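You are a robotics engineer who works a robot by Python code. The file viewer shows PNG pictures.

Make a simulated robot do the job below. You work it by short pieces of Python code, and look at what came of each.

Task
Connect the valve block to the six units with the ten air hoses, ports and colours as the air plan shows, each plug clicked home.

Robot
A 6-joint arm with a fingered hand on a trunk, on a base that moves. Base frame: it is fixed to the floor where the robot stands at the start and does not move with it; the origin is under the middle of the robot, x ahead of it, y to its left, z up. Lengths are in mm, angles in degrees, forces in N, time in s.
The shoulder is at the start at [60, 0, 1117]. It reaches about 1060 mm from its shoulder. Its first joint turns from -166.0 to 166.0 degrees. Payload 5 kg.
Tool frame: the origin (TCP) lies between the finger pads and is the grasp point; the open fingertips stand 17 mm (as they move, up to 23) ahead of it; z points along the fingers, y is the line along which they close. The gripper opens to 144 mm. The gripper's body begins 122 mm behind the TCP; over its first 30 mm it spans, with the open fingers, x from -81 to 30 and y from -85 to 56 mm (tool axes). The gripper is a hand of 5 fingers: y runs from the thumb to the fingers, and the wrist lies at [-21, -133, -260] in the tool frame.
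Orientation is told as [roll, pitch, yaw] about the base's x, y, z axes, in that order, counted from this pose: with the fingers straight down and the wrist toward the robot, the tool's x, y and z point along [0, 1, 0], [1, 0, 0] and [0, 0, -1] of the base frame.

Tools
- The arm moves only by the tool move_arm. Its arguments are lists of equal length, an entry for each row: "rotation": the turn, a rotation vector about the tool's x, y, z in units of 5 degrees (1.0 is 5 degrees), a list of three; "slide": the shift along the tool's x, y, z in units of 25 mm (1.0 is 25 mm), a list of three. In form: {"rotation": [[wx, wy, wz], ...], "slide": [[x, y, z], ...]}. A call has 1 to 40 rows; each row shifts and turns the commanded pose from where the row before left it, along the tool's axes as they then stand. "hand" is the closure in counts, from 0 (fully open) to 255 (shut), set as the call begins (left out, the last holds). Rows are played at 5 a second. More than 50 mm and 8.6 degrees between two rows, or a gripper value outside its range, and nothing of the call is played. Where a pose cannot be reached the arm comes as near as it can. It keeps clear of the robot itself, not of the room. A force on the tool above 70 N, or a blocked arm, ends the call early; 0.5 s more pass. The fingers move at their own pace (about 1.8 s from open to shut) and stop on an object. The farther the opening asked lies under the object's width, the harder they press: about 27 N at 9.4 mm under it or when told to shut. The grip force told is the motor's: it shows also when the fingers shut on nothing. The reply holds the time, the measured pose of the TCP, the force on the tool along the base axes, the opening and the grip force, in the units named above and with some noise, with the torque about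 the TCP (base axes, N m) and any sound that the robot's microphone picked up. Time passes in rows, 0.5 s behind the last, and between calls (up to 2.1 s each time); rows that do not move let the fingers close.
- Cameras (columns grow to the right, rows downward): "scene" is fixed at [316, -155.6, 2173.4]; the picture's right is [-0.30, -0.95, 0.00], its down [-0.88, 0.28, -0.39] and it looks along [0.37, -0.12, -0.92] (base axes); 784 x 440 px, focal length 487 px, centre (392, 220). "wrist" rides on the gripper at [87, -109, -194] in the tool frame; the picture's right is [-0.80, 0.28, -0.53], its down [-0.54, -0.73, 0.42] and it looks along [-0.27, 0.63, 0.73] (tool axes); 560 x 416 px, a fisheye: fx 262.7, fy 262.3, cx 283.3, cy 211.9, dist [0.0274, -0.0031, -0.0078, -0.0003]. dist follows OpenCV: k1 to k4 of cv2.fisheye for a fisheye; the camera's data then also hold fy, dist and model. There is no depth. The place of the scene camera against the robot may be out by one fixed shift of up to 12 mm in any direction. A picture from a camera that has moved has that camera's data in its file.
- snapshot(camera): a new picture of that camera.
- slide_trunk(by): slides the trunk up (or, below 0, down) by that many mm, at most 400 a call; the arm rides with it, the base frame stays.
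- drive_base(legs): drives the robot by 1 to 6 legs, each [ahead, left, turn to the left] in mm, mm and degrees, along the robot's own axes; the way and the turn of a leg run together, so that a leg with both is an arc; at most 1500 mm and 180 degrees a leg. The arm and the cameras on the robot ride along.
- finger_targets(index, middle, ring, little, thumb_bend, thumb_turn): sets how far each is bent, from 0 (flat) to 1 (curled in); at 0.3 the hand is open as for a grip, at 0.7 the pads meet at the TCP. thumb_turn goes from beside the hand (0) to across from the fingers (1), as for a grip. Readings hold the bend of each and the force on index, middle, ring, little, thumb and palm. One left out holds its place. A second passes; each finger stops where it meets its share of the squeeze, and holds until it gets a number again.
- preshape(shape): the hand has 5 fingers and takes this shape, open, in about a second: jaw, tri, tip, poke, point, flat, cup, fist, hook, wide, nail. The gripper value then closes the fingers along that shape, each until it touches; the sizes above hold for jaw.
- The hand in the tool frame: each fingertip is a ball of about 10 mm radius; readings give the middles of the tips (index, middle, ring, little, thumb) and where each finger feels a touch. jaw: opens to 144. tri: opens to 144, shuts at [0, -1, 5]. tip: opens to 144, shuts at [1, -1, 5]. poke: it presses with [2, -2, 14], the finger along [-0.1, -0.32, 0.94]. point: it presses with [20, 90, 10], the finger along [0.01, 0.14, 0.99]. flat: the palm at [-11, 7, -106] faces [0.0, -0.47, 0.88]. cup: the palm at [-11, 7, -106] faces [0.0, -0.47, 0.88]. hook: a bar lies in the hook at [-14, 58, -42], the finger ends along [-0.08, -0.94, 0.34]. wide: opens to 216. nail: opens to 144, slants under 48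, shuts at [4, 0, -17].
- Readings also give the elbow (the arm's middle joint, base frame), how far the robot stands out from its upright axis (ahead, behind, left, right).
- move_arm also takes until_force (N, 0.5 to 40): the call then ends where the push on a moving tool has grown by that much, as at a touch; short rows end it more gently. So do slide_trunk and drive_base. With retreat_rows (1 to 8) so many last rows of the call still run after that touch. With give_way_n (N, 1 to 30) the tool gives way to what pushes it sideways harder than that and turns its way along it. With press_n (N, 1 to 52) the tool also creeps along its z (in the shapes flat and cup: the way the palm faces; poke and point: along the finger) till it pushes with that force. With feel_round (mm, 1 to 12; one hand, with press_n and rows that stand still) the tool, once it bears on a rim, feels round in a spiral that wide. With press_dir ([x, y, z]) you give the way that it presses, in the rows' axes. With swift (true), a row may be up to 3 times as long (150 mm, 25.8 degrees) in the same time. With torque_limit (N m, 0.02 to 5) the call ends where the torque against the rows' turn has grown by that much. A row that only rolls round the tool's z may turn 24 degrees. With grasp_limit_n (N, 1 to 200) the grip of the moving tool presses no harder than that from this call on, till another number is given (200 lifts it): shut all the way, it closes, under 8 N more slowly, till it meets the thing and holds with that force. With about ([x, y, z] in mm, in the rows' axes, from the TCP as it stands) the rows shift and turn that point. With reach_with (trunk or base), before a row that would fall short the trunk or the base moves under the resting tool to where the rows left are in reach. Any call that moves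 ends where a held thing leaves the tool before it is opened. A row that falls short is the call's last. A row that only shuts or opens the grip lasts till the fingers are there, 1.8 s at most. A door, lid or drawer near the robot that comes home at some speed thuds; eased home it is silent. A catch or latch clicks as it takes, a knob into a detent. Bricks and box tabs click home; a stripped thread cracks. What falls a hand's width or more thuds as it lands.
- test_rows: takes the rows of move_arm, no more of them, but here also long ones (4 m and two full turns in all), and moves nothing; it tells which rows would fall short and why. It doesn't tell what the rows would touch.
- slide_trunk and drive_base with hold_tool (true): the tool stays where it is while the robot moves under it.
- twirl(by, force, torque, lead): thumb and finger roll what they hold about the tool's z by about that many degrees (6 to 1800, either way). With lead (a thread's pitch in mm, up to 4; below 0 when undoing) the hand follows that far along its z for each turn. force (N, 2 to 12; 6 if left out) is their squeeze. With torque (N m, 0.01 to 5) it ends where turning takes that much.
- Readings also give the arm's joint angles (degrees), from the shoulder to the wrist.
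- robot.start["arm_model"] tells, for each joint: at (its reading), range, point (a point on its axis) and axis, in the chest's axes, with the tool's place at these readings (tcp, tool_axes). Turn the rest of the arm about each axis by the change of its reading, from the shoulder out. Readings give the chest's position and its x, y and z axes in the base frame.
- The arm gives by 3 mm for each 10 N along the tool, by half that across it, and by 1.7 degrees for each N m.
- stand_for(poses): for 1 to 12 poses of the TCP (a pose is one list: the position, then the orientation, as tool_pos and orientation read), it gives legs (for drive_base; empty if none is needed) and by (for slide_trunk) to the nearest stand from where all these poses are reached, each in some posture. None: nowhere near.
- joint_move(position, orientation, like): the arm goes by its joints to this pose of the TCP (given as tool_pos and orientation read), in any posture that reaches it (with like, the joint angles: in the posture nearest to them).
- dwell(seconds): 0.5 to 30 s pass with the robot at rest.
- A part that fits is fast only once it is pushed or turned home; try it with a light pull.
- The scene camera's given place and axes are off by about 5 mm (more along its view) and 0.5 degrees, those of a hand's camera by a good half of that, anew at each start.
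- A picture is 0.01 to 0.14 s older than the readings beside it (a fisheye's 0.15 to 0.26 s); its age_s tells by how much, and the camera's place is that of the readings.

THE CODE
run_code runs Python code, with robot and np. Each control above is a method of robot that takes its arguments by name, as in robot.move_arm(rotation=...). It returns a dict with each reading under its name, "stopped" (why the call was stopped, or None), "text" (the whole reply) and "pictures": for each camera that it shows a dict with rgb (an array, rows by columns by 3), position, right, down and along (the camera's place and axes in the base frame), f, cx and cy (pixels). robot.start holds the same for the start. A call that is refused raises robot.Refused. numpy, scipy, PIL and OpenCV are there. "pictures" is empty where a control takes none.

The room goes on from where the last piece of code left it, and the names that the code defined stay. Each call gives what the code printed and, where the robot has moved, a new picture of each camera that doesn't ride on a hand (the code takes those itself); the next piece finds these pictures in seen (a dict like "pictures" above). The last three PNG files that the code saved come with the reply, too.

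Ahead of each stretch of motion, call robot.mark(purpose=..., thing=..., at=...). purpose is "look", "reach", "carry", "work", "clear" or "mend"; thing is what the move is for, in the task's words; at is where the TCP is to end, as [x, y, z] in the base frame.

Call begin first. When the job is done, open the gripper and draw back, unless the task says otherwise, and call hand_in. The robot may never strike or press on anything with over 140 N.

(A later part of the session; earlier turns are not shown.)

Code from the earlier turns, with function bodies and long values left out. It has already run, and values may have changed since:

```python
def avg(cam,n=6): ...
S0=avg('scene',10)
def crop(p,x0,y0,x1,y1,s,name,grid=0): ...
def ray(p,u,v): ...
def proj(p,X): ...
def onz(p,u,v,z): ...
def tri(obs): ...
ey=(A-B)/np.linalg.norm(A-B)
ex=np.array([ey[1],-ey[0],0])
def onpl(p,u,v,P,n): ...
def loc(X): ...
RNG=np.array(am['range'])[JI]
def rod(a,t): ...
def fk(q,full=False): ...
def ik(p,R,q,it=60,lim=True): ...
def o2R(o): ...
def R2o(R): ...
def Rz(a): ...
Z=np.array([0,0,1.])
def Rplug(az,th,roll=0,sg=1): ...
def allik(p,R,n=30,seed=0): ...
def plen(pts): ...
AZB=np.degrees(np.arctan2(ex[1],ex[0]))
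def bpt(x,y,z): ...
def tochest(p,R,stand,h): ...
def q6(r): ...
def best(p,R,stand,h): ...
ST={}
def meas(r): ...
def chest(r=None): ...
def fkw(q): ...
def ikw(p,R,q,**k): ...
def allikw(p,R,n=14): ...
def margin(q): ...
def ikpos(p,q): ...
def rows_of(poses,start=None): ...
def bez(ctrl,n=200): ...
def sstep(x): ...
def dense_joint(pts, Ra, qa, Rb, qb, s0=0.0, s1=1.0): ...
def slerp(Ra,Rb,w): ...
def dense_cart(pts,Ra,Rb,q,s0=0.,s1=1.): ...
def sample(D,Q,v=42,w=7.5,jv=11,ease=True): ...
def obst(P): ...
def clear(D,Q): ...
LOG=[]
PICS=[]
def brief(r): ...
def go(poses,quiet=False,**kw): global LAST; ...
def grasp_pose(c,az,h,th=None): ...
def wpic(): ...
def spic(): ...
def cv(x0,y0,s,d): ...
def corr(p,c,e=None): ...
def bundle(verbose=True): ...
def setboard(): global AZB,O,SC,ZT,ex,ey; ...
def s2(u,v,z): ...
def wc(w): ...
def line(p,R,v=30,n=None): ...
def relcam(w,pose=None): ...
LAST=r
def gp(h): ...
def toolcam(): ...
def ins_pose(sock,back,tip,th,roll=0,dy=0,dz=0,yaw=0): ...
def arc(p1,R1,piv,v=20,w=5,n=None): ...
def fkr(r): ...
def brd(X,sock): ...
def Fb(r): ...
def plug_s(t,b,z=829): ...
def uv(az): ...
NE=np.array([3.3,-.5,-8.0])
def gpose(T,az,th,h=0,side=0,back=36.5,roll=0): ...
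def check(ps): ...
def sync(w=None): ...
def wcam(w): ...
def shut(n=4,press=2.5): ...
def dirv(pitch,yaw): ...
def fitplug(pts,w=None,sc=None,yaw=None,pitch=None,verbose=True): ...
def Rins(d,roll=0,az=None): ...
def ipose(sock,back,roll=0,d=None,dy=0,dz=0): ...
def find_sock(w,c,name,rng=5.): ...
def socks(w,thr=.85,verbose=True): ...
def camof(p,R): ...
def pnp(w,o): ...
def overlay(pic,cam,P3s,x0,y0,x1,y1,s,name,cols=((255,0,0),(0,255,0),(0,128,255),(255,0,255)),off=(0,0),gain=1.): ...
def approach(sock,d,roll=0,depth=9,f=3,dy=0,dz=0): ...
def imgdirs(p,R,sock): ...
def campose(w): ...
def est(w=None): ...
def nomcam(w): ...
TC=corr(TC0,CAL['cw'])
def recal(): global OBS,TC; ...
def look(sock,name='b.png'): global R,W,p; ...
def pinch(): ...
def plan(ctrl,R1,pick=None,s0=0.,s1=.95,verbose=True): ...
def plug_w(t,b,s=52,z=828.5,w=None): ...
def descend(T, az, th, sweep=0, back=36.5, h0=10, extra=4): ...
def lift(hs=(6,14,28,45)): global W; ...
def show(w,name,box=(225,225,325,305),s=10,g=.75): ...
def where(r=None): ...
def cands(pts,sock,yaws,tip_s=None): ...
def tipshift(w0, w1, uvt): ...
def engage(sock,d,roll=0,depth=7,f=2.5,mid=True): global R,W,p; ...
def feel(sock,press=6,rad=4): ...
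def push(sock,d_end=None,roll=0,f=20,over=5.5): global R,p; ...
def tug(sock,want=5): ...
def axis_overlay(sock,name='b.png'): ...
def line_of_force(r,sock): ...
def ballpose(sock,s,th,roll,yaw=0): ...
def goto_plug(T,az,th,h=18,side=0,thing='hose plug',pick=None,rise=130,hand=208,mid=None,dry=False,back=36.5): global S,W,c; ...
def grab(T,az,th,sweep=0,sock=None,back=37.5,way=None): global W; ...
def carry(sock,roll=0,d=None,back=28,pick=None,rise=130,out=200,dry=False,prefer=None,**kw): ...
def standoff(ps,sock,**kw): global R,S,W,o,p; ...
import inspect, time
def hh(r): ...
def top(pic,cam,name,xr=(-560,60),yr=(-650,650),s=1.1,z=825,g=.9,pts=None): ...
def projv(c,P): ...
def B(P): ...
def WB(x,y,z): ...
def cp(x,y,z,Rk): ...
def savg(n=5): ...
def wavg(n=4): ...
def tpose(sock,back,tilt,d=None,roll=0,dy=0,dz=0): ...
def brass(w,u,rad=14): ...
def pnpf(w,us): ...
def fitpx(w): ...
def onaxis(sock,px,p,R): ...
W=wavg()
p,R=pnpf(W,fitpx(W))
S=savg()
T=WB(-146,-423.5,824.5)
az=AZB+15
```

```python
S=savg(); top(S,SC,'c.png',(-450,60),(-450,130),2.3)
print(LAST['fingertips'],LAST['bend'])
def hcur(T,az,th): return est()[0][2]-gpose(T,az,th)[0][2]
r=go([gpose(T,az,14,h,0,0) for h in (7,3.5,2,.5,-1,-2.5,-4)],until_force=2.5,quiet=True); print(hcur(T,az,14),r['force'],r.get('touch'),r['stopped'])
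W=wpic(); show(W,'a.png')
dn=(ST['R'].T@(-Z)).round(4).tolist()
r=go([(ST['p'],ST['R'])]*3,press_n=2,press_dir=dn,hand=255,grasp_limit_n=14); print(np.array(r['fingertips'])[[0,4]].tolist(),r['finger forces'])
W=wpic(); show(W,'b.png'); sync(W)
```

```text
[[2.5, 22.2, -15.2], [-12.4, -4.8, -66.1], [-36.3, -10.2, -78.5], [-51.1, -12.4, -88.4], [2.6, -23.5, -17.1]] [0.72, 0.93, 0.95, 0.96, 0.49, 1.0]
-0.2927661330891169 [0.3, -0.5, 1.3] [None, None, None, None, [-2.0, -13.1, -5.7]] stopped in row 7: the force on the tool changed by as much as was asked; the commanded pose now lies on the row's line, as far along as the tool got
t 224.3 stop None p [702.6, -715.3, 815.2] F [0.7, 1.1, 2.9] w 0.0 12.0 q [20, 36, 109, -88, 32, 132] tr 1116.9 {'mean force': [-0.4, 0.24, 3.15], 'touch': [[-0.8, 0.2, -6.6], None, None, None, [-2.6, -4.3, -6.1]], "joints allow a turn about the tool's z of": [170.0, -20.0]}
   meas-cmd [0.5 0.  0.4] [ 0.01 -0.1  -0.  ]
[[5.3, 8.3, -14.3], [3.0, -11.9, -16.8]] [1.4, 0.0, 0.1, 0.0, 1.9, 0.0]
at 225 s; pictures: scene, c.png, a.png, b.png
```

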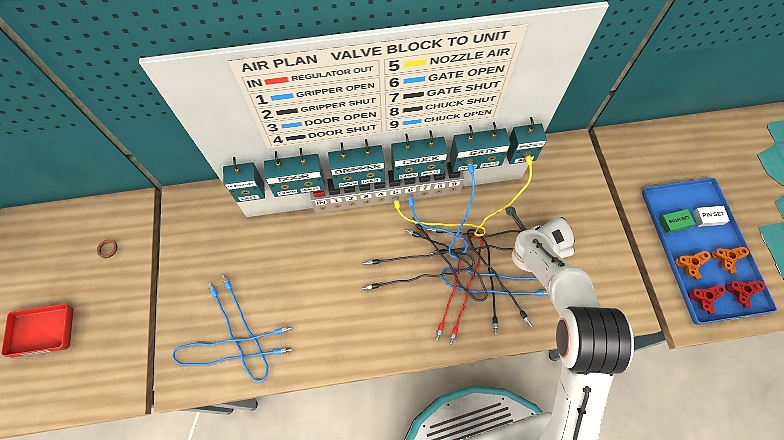

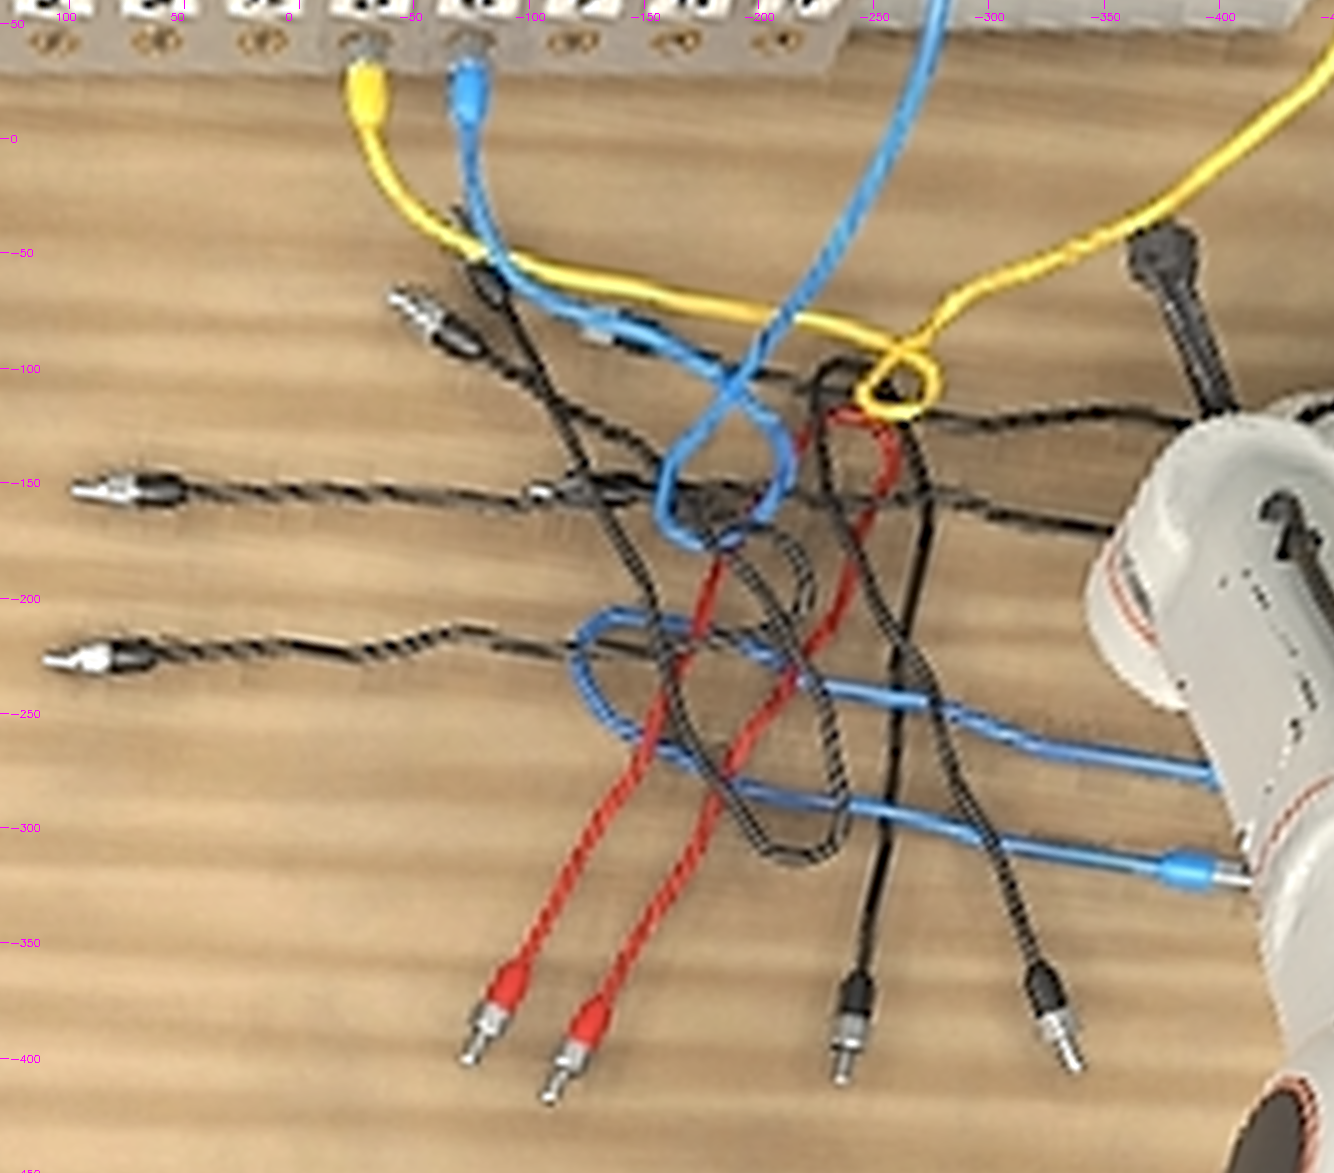

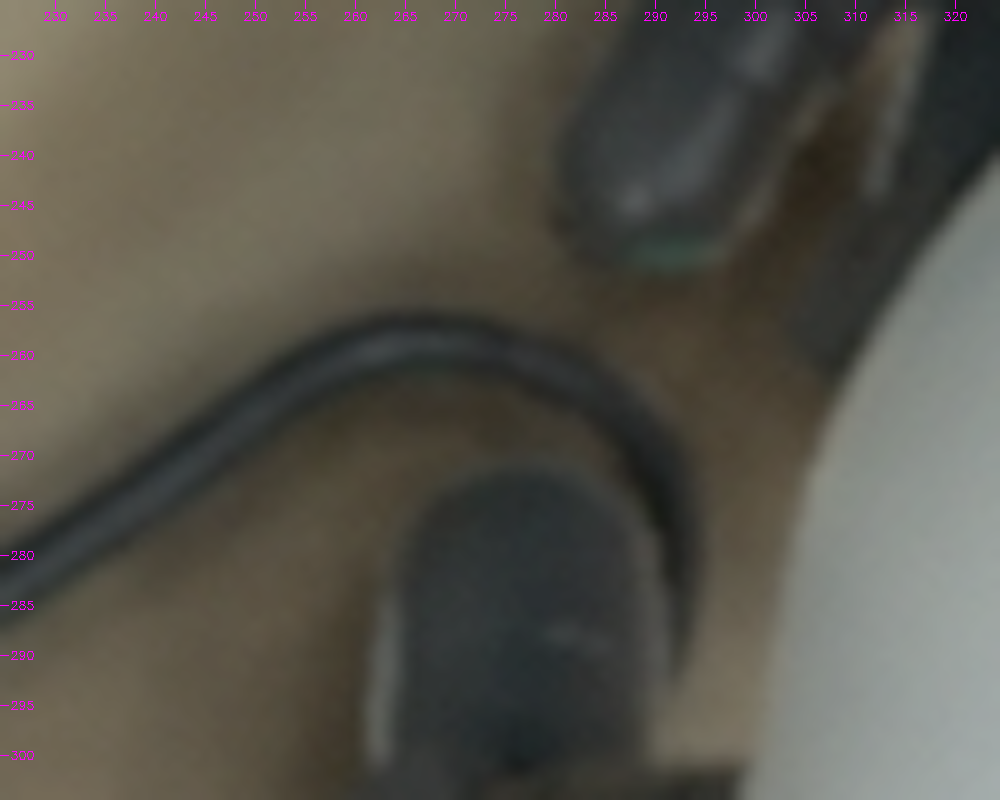

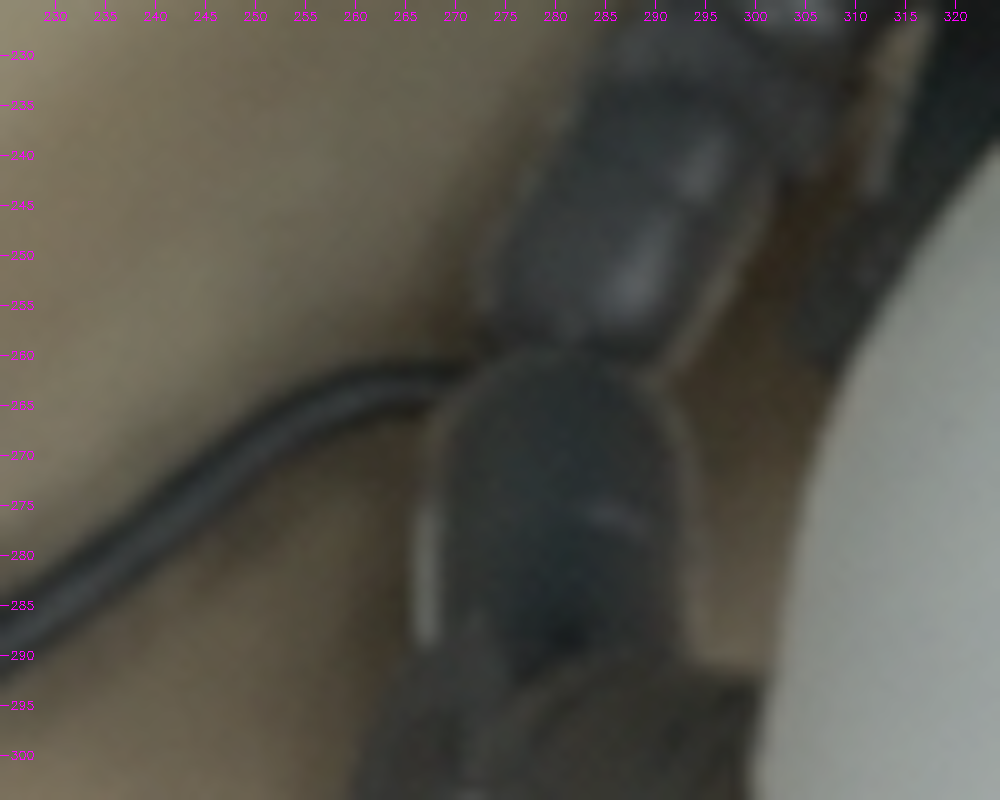

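```python
for i in (13,14,21,24,39,44,54,65,68,len(LOG)-5,len(LOG)-3,len(LOG)-1): print(i,LOG[i]['grip_width'],LOG[i]['bend'],LOG[i]['fingertips'][1])
p0=ST['p'].copy(); R=ST['R']
robot.mark(purpose='work',thing='black hose, draw it out of the pile',at=WB(-330,-610,900).round().tolist())
ps=[(p0,R),(p0-ey*6+Z*1,R),(p0-ey*18+Z*3,R),(p0-ey*35+Z*9-ex*2,R),(p0-ey*55+Z*18-ex*5,R)]
r=go(ps,hand=255,grasp_limit_n=200); print(np.array(r['fingertips'])[[0,4]].tolist(),r['finger forces'])
W=wpic(); sync(W); show(W,'b.png'); crop(W,0,0,560,416,2,'a.png')
```

```text
13 25.7 [0.72, 0.93, 0.95, 0.96, 0.48, 1.0] [-11.7, -6.1, -67.5]
14 6.2 [0.74, 1.0, 1.0, 1.0, 0.52, 1.0] [-11.4, -3.5, -82.8]
21 27.7 [0.72, 0.93, 0.95, 0.96, 0.48, 1.0] [-11.7, -4.7, -67.3]
24 8.0 [0.75, 1.0, 1.0, 1.0, 0.51, 1.0] [-11.9, -2.9, -83.9]
39 27.0 [0.72, 0.93, 0.95, 0.96, 0.48, 1.0] [-11.8, -6.2, -67.5]
44 6.6 [0.74, 1.0, 1.0, 1.0, 0.52, 1.0] [-12.2, -4.4, -82.5]
54 13.3 [0.73, 0.98, 0.99, 1.0, 0.49, 1.0] [-12.4, -5.5, -77.4]
65 27.7 [0.72, 0.93, 0.95, 0.96, 0.48, 1.0] [-12.0, -4.5, -67.2]
68 7.8 [0.74, 1.0, 1.0, 1.0, 0.52, 1.0] [-11.4, -2.7, -83.9]
79 0.0 [0.75, 1.0, 1.0, 1.0, 0.56, 1.0] [-12.2, -2.9, -82.6]
81 23.6 [0.72, 0.93, 0.95, 0.96, 0.49, 1.0] [-12.4, -4.8, -66.1]
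83 0.0 [0.75, 0.93, 0.95, 0.96, 0.56, 1.0] [-12.4, -4.8, -66.1]
t 226.1 stop None p [690.9, -768.8, 828.2] F [0.0, 0.7, -0.7] w 0.0 12.3 q [26, 36, 108, -87, 28, 127] tr 1116.8 {"joints allow a turn about the tool's z of": [170.0, -10.0]}
   meas-cmd [ 1.73  0.87 -4.59] [ 0.1  -0.19  0.15]
[[7.2, 6.8, -15.1], [4.3, -11.5, -17.4]] [0.0, 0.1, 0.1, 0.1, 0.0, 0.0]
at 226 s; pictures: scene, b.png, a.png
```

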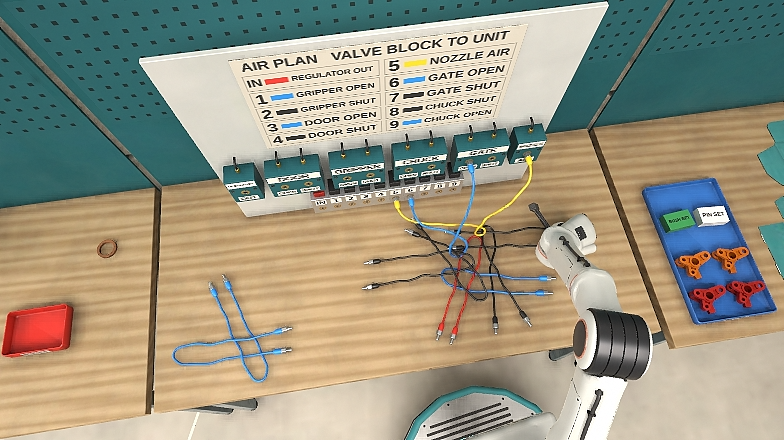

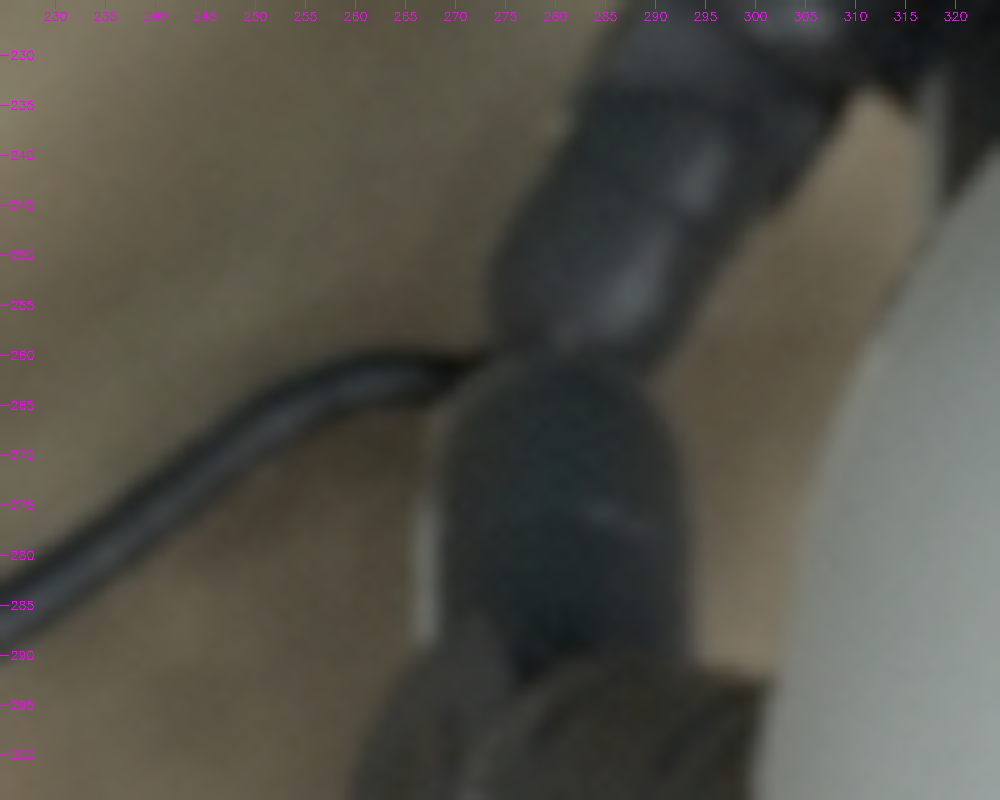

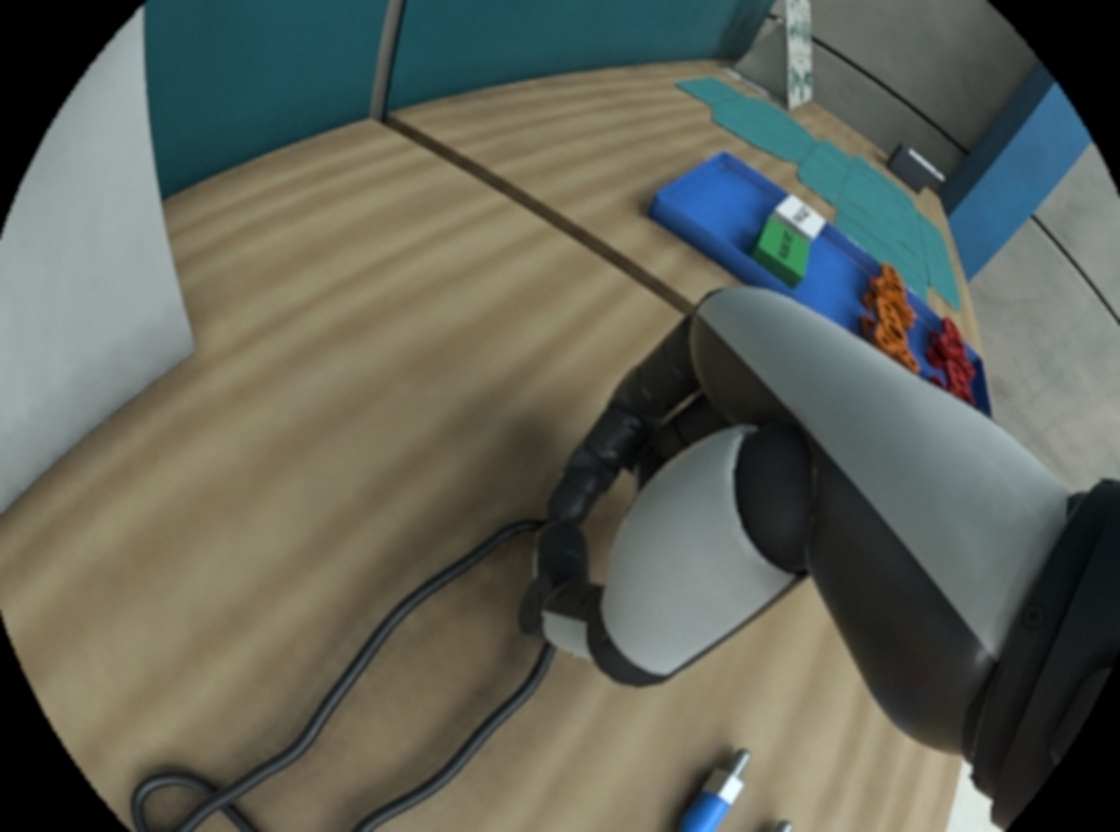

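```python
print([B(s2(*u,850)).round() for u in ((645,187),(715,180),(690,323))])
def spline(P,step):
    from scipy.interpolate import CubicSpline
    P=np.array(P,float); t=np.r_[0,np.cumsum(np.linalg.norm(np.diff(P,axis=0),axis=1))]; cs=CubicSpline(t,P,bc_type='natural')
    n=max(1,int(np.ceil(t[-1]/step))); u=np.arange(1,n+1)/n
    if n>4: u=.35*(3*u**2-2*u**3)+.65*u
    return cs(u*t[-1])
R=ST['R']; p0=ST['p']
pts=spline([p0,WB(-160,-560,855),WB(-190,-635,905),WB(-240,-680,975)],24)
R1=Rplug(AZB+25,14)
ps=[(q_,slerp(R,R1,(i+1)/len(pts))) for i,q_ in enumerate(pts)]
if check(ps):
    r=go(ps+[ps[-1]]); W=wpic(); sync(W); crop(W,0,0,560,416,2,'a.png'); S=savg(); top(S,SC,'c.png',(-450,60),(-700,130),1.7)
```

```text
[array([ -54., -785.,  850.]), array([  -64., -1006.,   850.]), array([-468., -758.,  850.])]
  test: every row is in reach
t 229.7 stop None p [570.7, -955.3, 976.5] F [-0.2, 0.4, -0.7] w 0.0 12.3 q [53, 24, 100, -11, 19, 26] tr 1115.5 {"joints allow a turn about the tool's z of": [0.0, 0.0]}
   meas-cmd [-2.09  1.24  1.5 ] [-0.14 -0.25 -0.4 ]
at 230 s; pictures: scene, a.png, c.png
```

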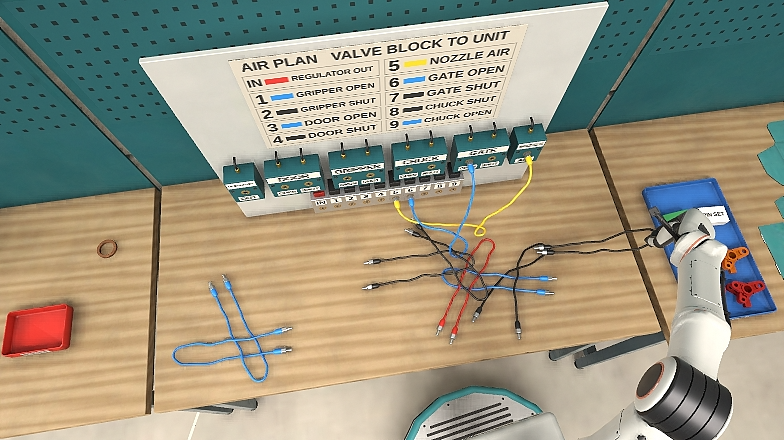

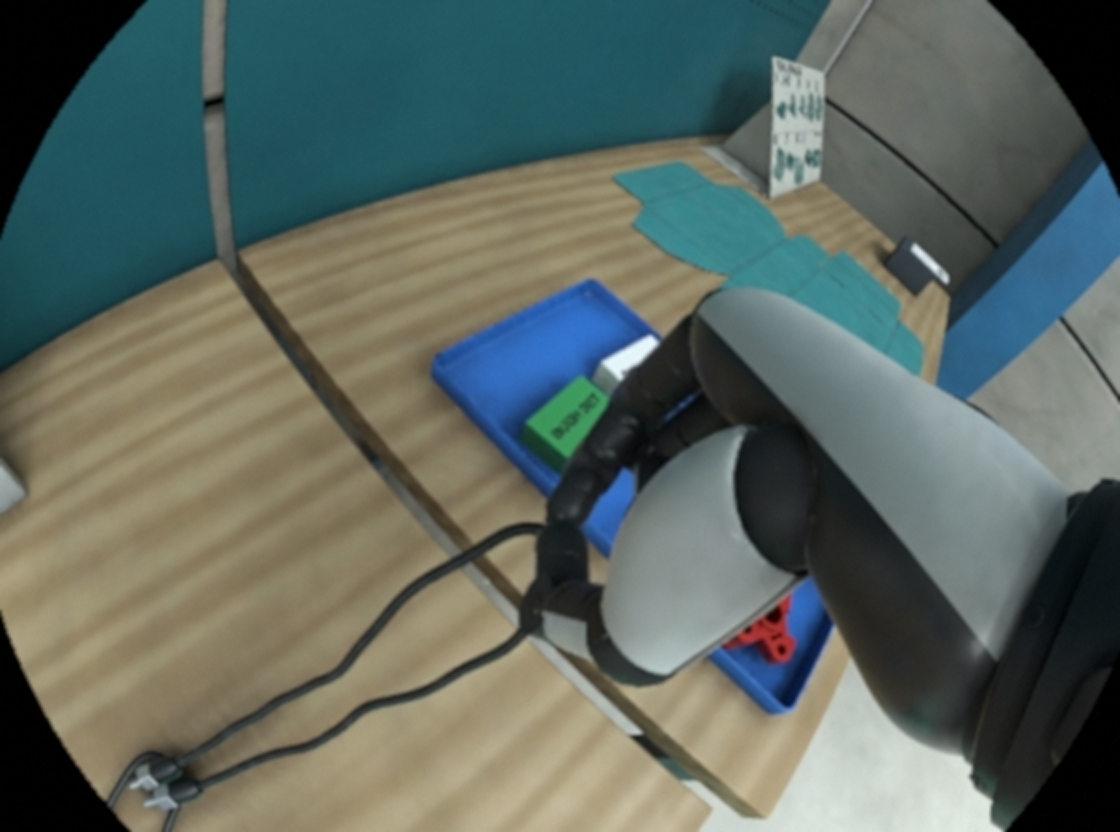

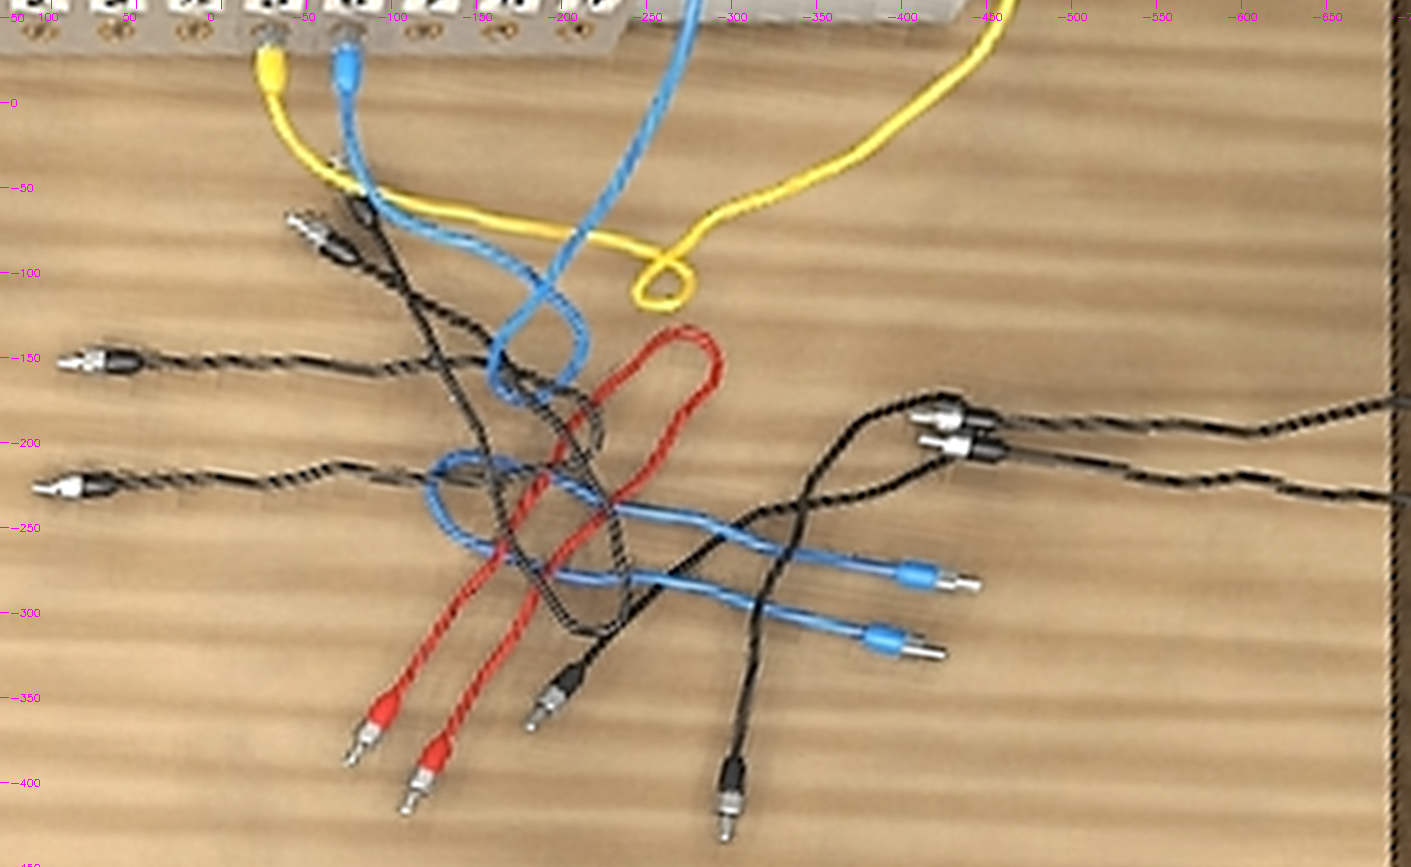

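```python
W=wavg(); show(W,'a.png',(40,360,130,416),14); crop(S,520,232,565,265,24,'b.png',5)
```

```text
at 230 s; pictures: a.png, b.png
```

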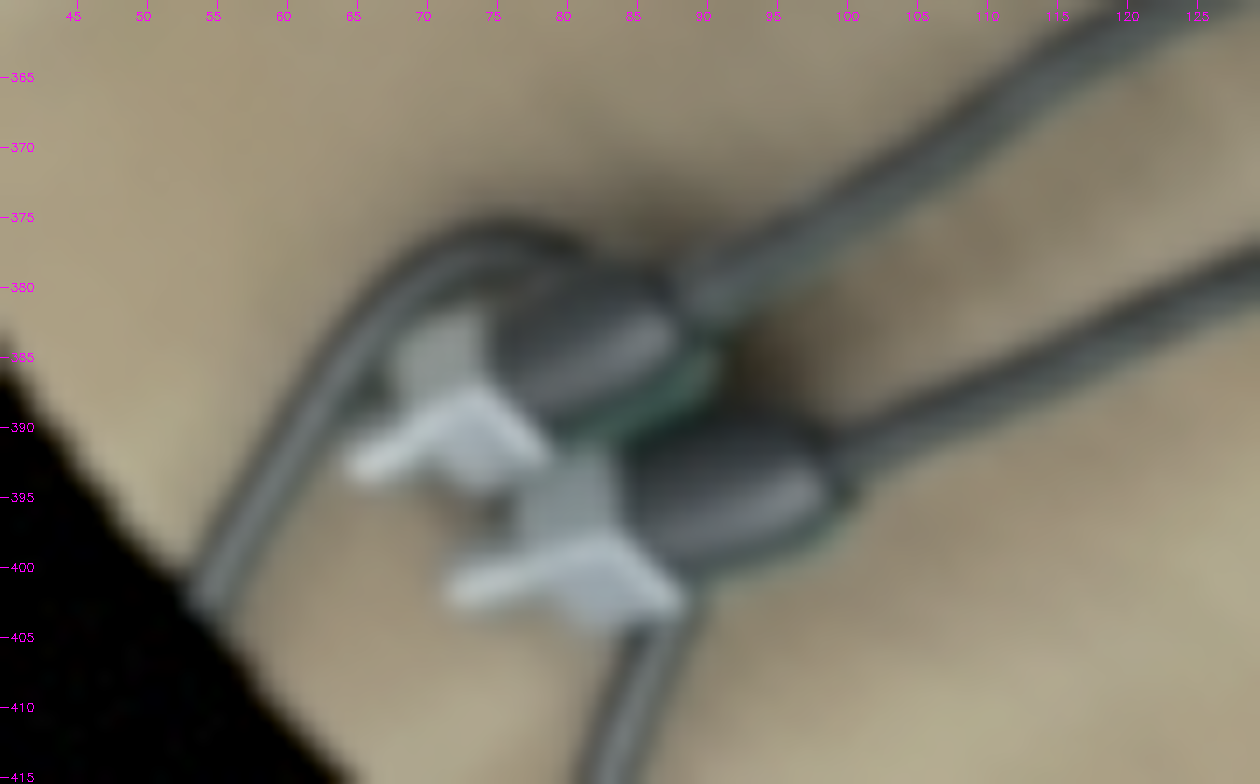

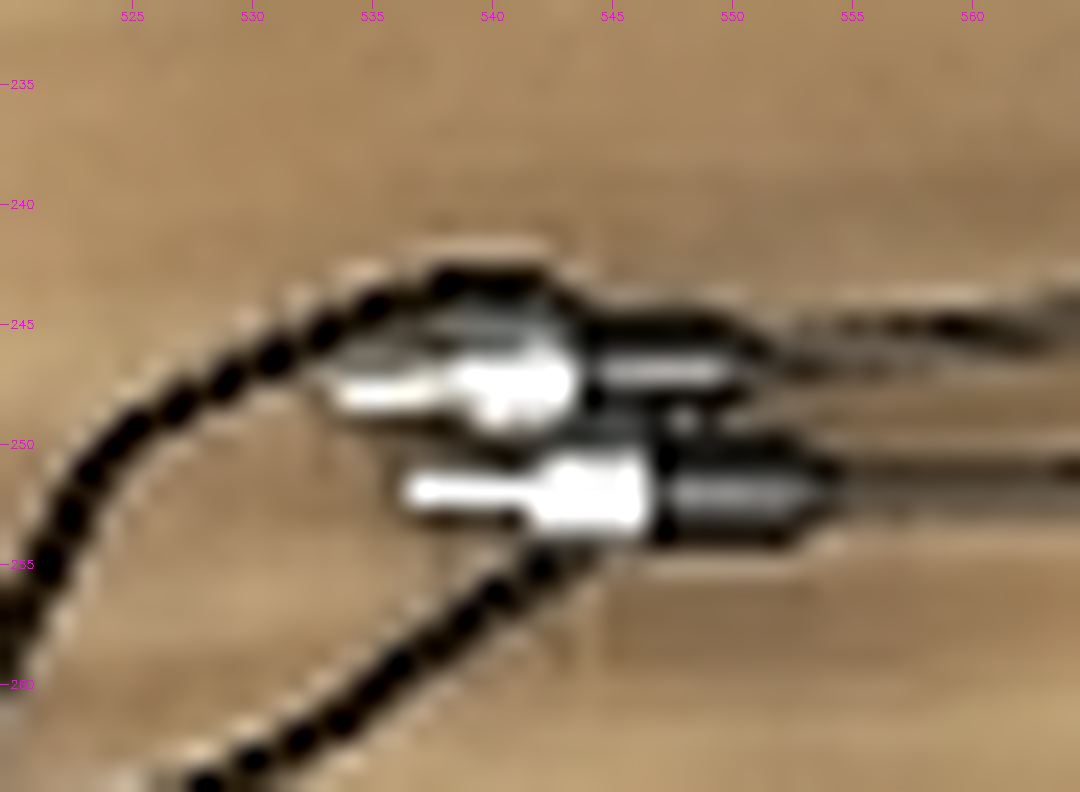

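```python
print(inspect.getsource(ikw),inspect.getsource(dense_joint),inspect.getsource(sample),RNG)
def follow(ps,q=None,every=3):
    q=ST['q'] if q is None else q; out=[]
    for i,(p_,R_) in enumerate(ps):
        q,ok=ikw(p_,R_,q,lim=False); out.append(np.array(q))
        if every and (i%every==0 or i==len(ps)-1): print(i,B(p_).round(),q.round(),ok,round(margin(q)))
    return out
pts=spline([ST['p'],WB(-218,-570,1090),WB(-235,-455,1185),WB(-330,-330,1222),WB(-405,-100,1225),WB(-420,120,1210),WB(-420,225,1175)],36)
R=ST['R']; R1=Rplug(AZB,14)
ps=[(q_,slerp(R,R1,min(1,(i+1)/10))) for i,q_ in enumerate(pts)]
Q=follow(ps); check(ps)
```

```text
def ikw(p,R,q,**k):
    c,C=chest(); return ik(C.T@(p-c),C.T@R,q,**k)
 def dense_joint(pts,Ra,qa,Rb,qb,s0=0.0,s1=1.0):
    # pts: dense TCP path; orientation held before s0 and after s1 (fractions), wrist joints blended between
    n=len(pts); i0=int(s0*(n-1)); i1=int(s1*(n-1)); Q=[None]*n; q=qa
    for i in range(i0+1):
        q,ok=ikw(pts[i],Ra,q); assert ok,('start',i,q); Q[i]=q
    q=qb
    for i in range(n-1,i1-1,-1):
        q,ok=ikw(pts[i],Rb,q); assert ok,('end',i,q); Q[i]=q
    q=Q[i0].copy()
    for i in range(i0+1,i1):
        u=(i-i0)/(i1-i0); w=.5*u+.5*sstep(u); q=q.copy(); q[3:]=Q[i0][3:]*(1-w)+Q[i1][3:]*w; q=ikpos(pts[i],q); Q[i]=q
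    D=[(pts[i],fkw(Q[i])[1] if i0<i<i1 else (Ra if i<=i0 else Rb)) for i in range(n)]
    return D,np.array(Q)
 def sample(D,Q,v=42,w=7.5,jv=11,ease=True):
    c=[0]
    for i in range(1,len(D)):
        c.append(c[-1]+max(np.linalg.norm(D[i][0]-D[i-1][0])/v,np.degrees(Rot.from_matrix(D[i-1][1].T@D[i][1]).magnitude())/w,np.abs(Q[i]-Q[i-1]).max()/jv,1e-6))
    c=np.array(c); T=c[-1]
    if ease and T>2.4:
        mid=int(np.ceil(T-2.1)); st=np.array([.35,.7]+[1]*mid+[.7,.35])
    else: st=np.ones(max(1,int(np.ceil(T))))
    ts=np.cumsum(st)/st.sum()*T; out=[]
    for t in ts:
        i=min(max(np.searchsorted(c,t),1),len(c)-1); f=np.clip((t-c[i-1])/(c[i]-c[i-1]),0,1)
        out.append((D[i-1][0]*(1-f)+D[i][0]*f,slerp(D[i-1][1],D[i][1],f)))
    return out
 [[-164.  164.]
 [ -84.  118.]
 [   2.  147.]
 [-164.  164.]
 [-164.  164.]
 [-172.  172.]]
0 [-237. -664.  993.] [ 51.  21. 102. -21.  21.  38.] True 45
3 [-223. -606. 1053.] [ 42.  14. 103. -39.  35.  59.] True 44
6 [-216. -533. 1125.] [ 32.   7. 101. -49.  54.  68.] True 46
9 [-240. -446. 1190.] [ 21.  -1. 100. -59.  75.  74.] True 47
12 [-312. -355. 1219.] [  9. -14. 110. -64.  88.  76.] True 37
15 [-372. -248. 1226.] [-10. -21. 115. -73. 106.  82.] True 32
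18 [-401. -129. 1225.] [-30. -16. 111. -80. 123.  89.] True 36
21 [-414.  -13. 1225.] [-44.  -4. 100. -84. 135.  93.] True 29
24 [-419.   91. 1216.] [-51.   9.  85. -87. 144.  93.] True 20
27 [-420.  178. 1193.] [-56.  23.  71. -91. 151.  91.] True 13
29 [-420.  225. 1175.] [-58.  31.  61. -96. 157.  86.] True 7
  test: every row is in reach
at 230 s; pictures: scene
```

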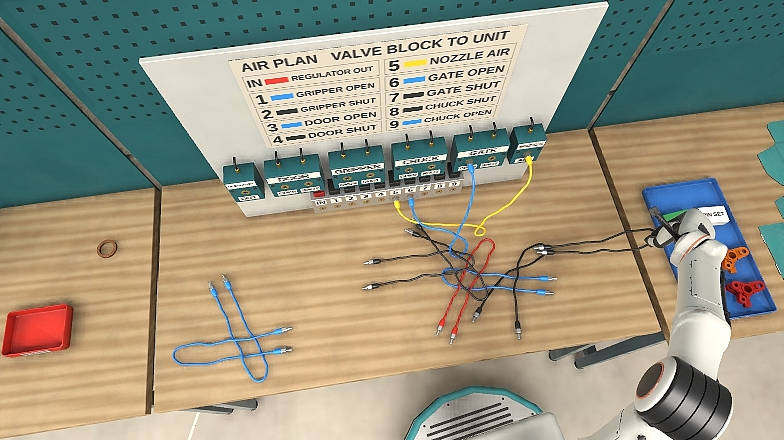

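```python
pts=spline([ST['p'],WB(-218,-570,1090),WB(-235,-455,1185),WB(-330,-330,1222),WB(-400,-100,1225),WB(-412,110,1212),WB(-412,215,1185)],36)
R=ST['R']; R1=Rplug(AZB+10,14); R2=Rplug(AZB+5,14,20)
n=len(pts); ps=[(q_,slerp(R,R1,(i+1)/10) if i<10 else slerp(R1,R2,(i-9)/(n-10))) for i,q_ in enumerate(pts)]
Q=follow(ps,every=6)
if check(ps):
    robot.mark(purpose='carry',thing='black hose, to a free place on the bench',at=WB(-412,-30,825).round().tolist())
    r=go(ps+[ps[-1]]*2); W=wpic(); sync(W); crop(W,0,0,560,416,2,'a.png'); S=savg(); crop(S,200,180,620,420,3,'b.png',20)
```

```text
0 [-237. -663.  994.] [ 51.  21. 102. -18.  21.  35.] True 45
6 [-216. -528. 1129.] [ 34.   5. 102. -43.  49.  60.] True 45
12 [-319. -345. 1220.] [ 13. -18. 112. -55.  80.  66.] True 35
18 [-399. -111. 1225.] [-26. -21. 112. -66. 111.  87.] True 35
24 [-412.  107. 1212.] [-47.   1.  93. -63. 118. 105.] True 46
28 [-412.  215. 1185.] [-52.  13.  81. -58. 116. 114.] True 48
  test: every row is in reach
t 237.0 stop None p [534.8, -46.4, 1187.8] F [0.4, -0.7, -0.1] w 0.0 27.2 q [-52, 12, 81, -58, 116, 113] tr 1118.0 {'mean force': [0.21, 0.24, -0.8], "joints allow a turn about the tool's z of": [90.0, -120.0]}
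   meas-cmd [-1.69 -0.51  2.8 ] [0.22 0.27 0.3 ]
at 241 s; pictures: scene, a.png, b.png
```

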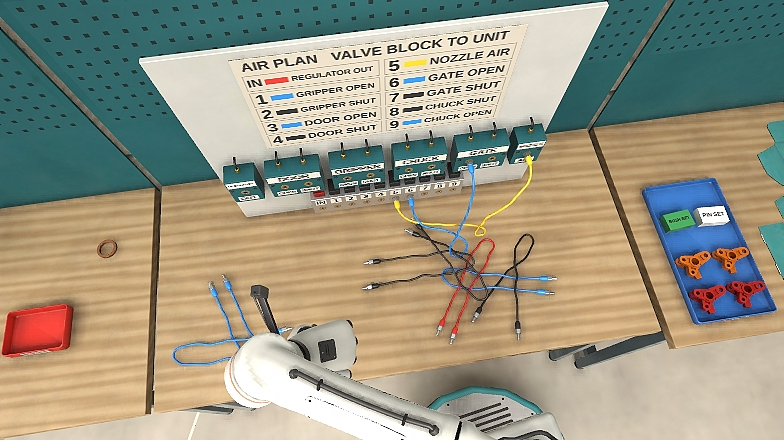

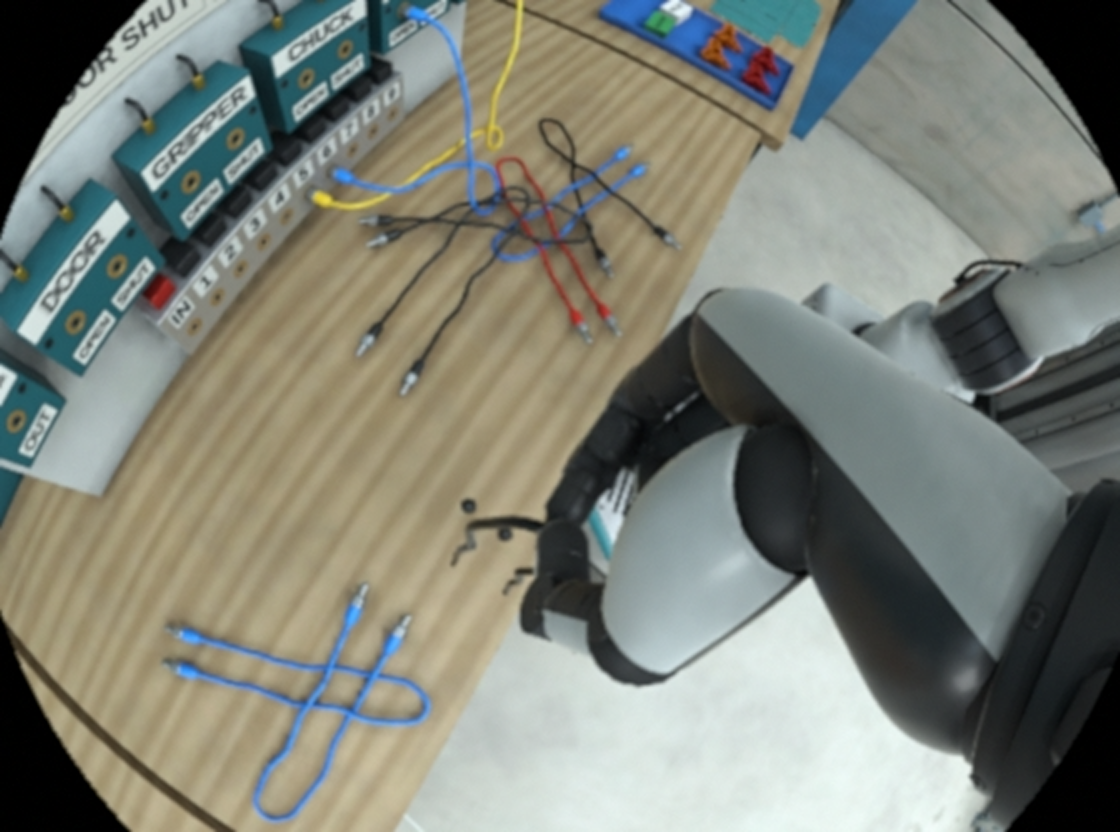

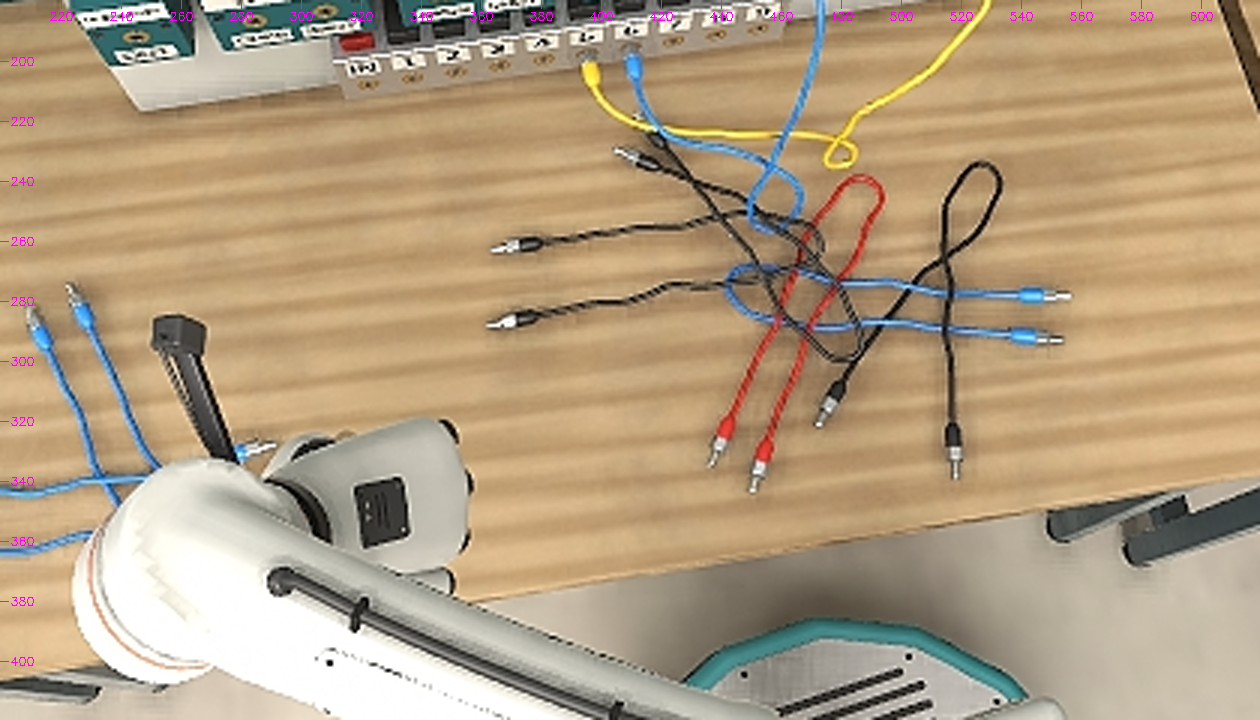

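```python
W=wavg(); show(W,'a.png',(210,230,310,310),11); c=wcam(W)
for u in ((234.3,253),(252.5,267)): print([B(onz(c,*u,z)).round() for z in (860,890)])
print(B(ST['p']+ST['R']@NE),B(c['position']))
```

```text
[array([-365.,  186.,  860.]), array([-366.,  190.,  890.])]
[array([-413.,  193.,  860.]), array([-412.,  196.,  890.])]
[-412.33  211.69 1196.48] [-380.77  248.11 1421.82]
at 246 s; pictures: a.png
```

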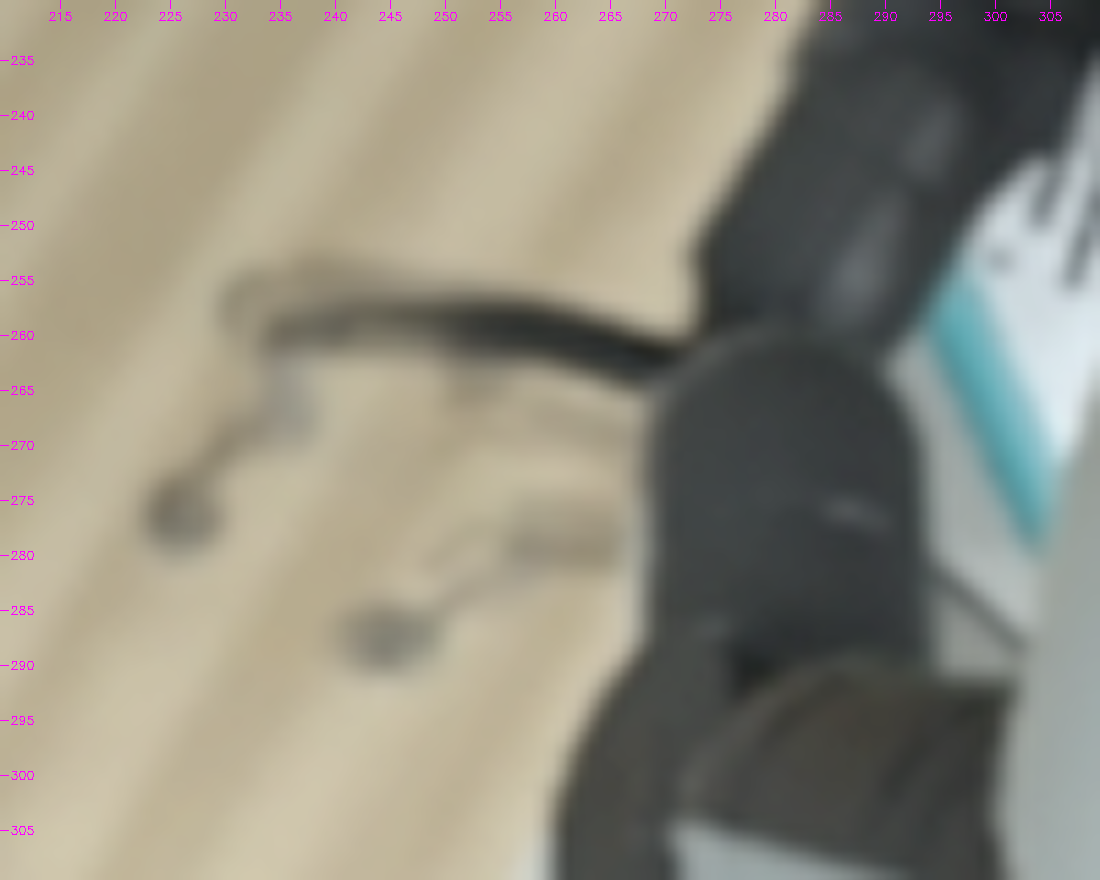

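```python
def laydown(x,y0,sg=-1,rad=316,R1=None,pre=None,zend=840):
    R0=ST['R']; P=[ST['p']+R0@NE]+(pre or [])+[WB(x,y0,1152)]+[WB(x,y0+sg*rad*np.sin(a),826+rad*np.cos(a)) for a in np.radians([14,32,52,72])]+[WB(x,y0+sg*rad,zend)]
    pts=spline(P,30); n=len(pts); ps=[]
    for i,q_ in enumerate(pts):
        Rk=slerp(R0,R1,(i+1)/n); ps.append((q_-Rk@NE,Rk))
    return ps
ps=laydown(-415,275,R1=Rplug(AZB,14),pre=[WB(-414,255,1182)])
Q=follow(ps,every=4)
if check(ps):
    r=go(ps); W=wpic(); sync(W); crop(W,0,0,560,416,2,'a.png'); S=spic(); top(S,SC,'b.png',(-490,0),(-300,450),1.8)
```

```text
0 [-415.  234. 1185.] [-53.  16.  77. -59. 118. 113.] True 46
4 [-417.  240. 1127.] [-55.  21.  80. -59. 115. 119.] True 49
8 [-416.  105. 1083.] [-49.   6. 105. -57. 103. 124.] True 42
12 [-416.    7.  985.] [-43.   4. 124. -55.  86. 135.] True 23
16 [-416.  -35.  876.] [-41.  16. 130. -57.  71. 150.] True 17
18 [-416.  -41.  831.] [-41.  24. 129. -58.  67. 157.] True 15
  test: every row is in reach
t 253.3 stop None p [492.9, -301.4, 830.2] F [1.0, -1.1, -0.6] w 0.0 18.7 q [-41, 23, 130, -58, 67, 157] tr 1118.0 {"joints allow a turn about the tool's z of": [70.0, -50.0]}
   meas-cmd [-1.04 -2.53 -1.24] [ 0.08 -0.11 -0.  ]
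at 253 s; pictures: scene, a.png, b.png
```

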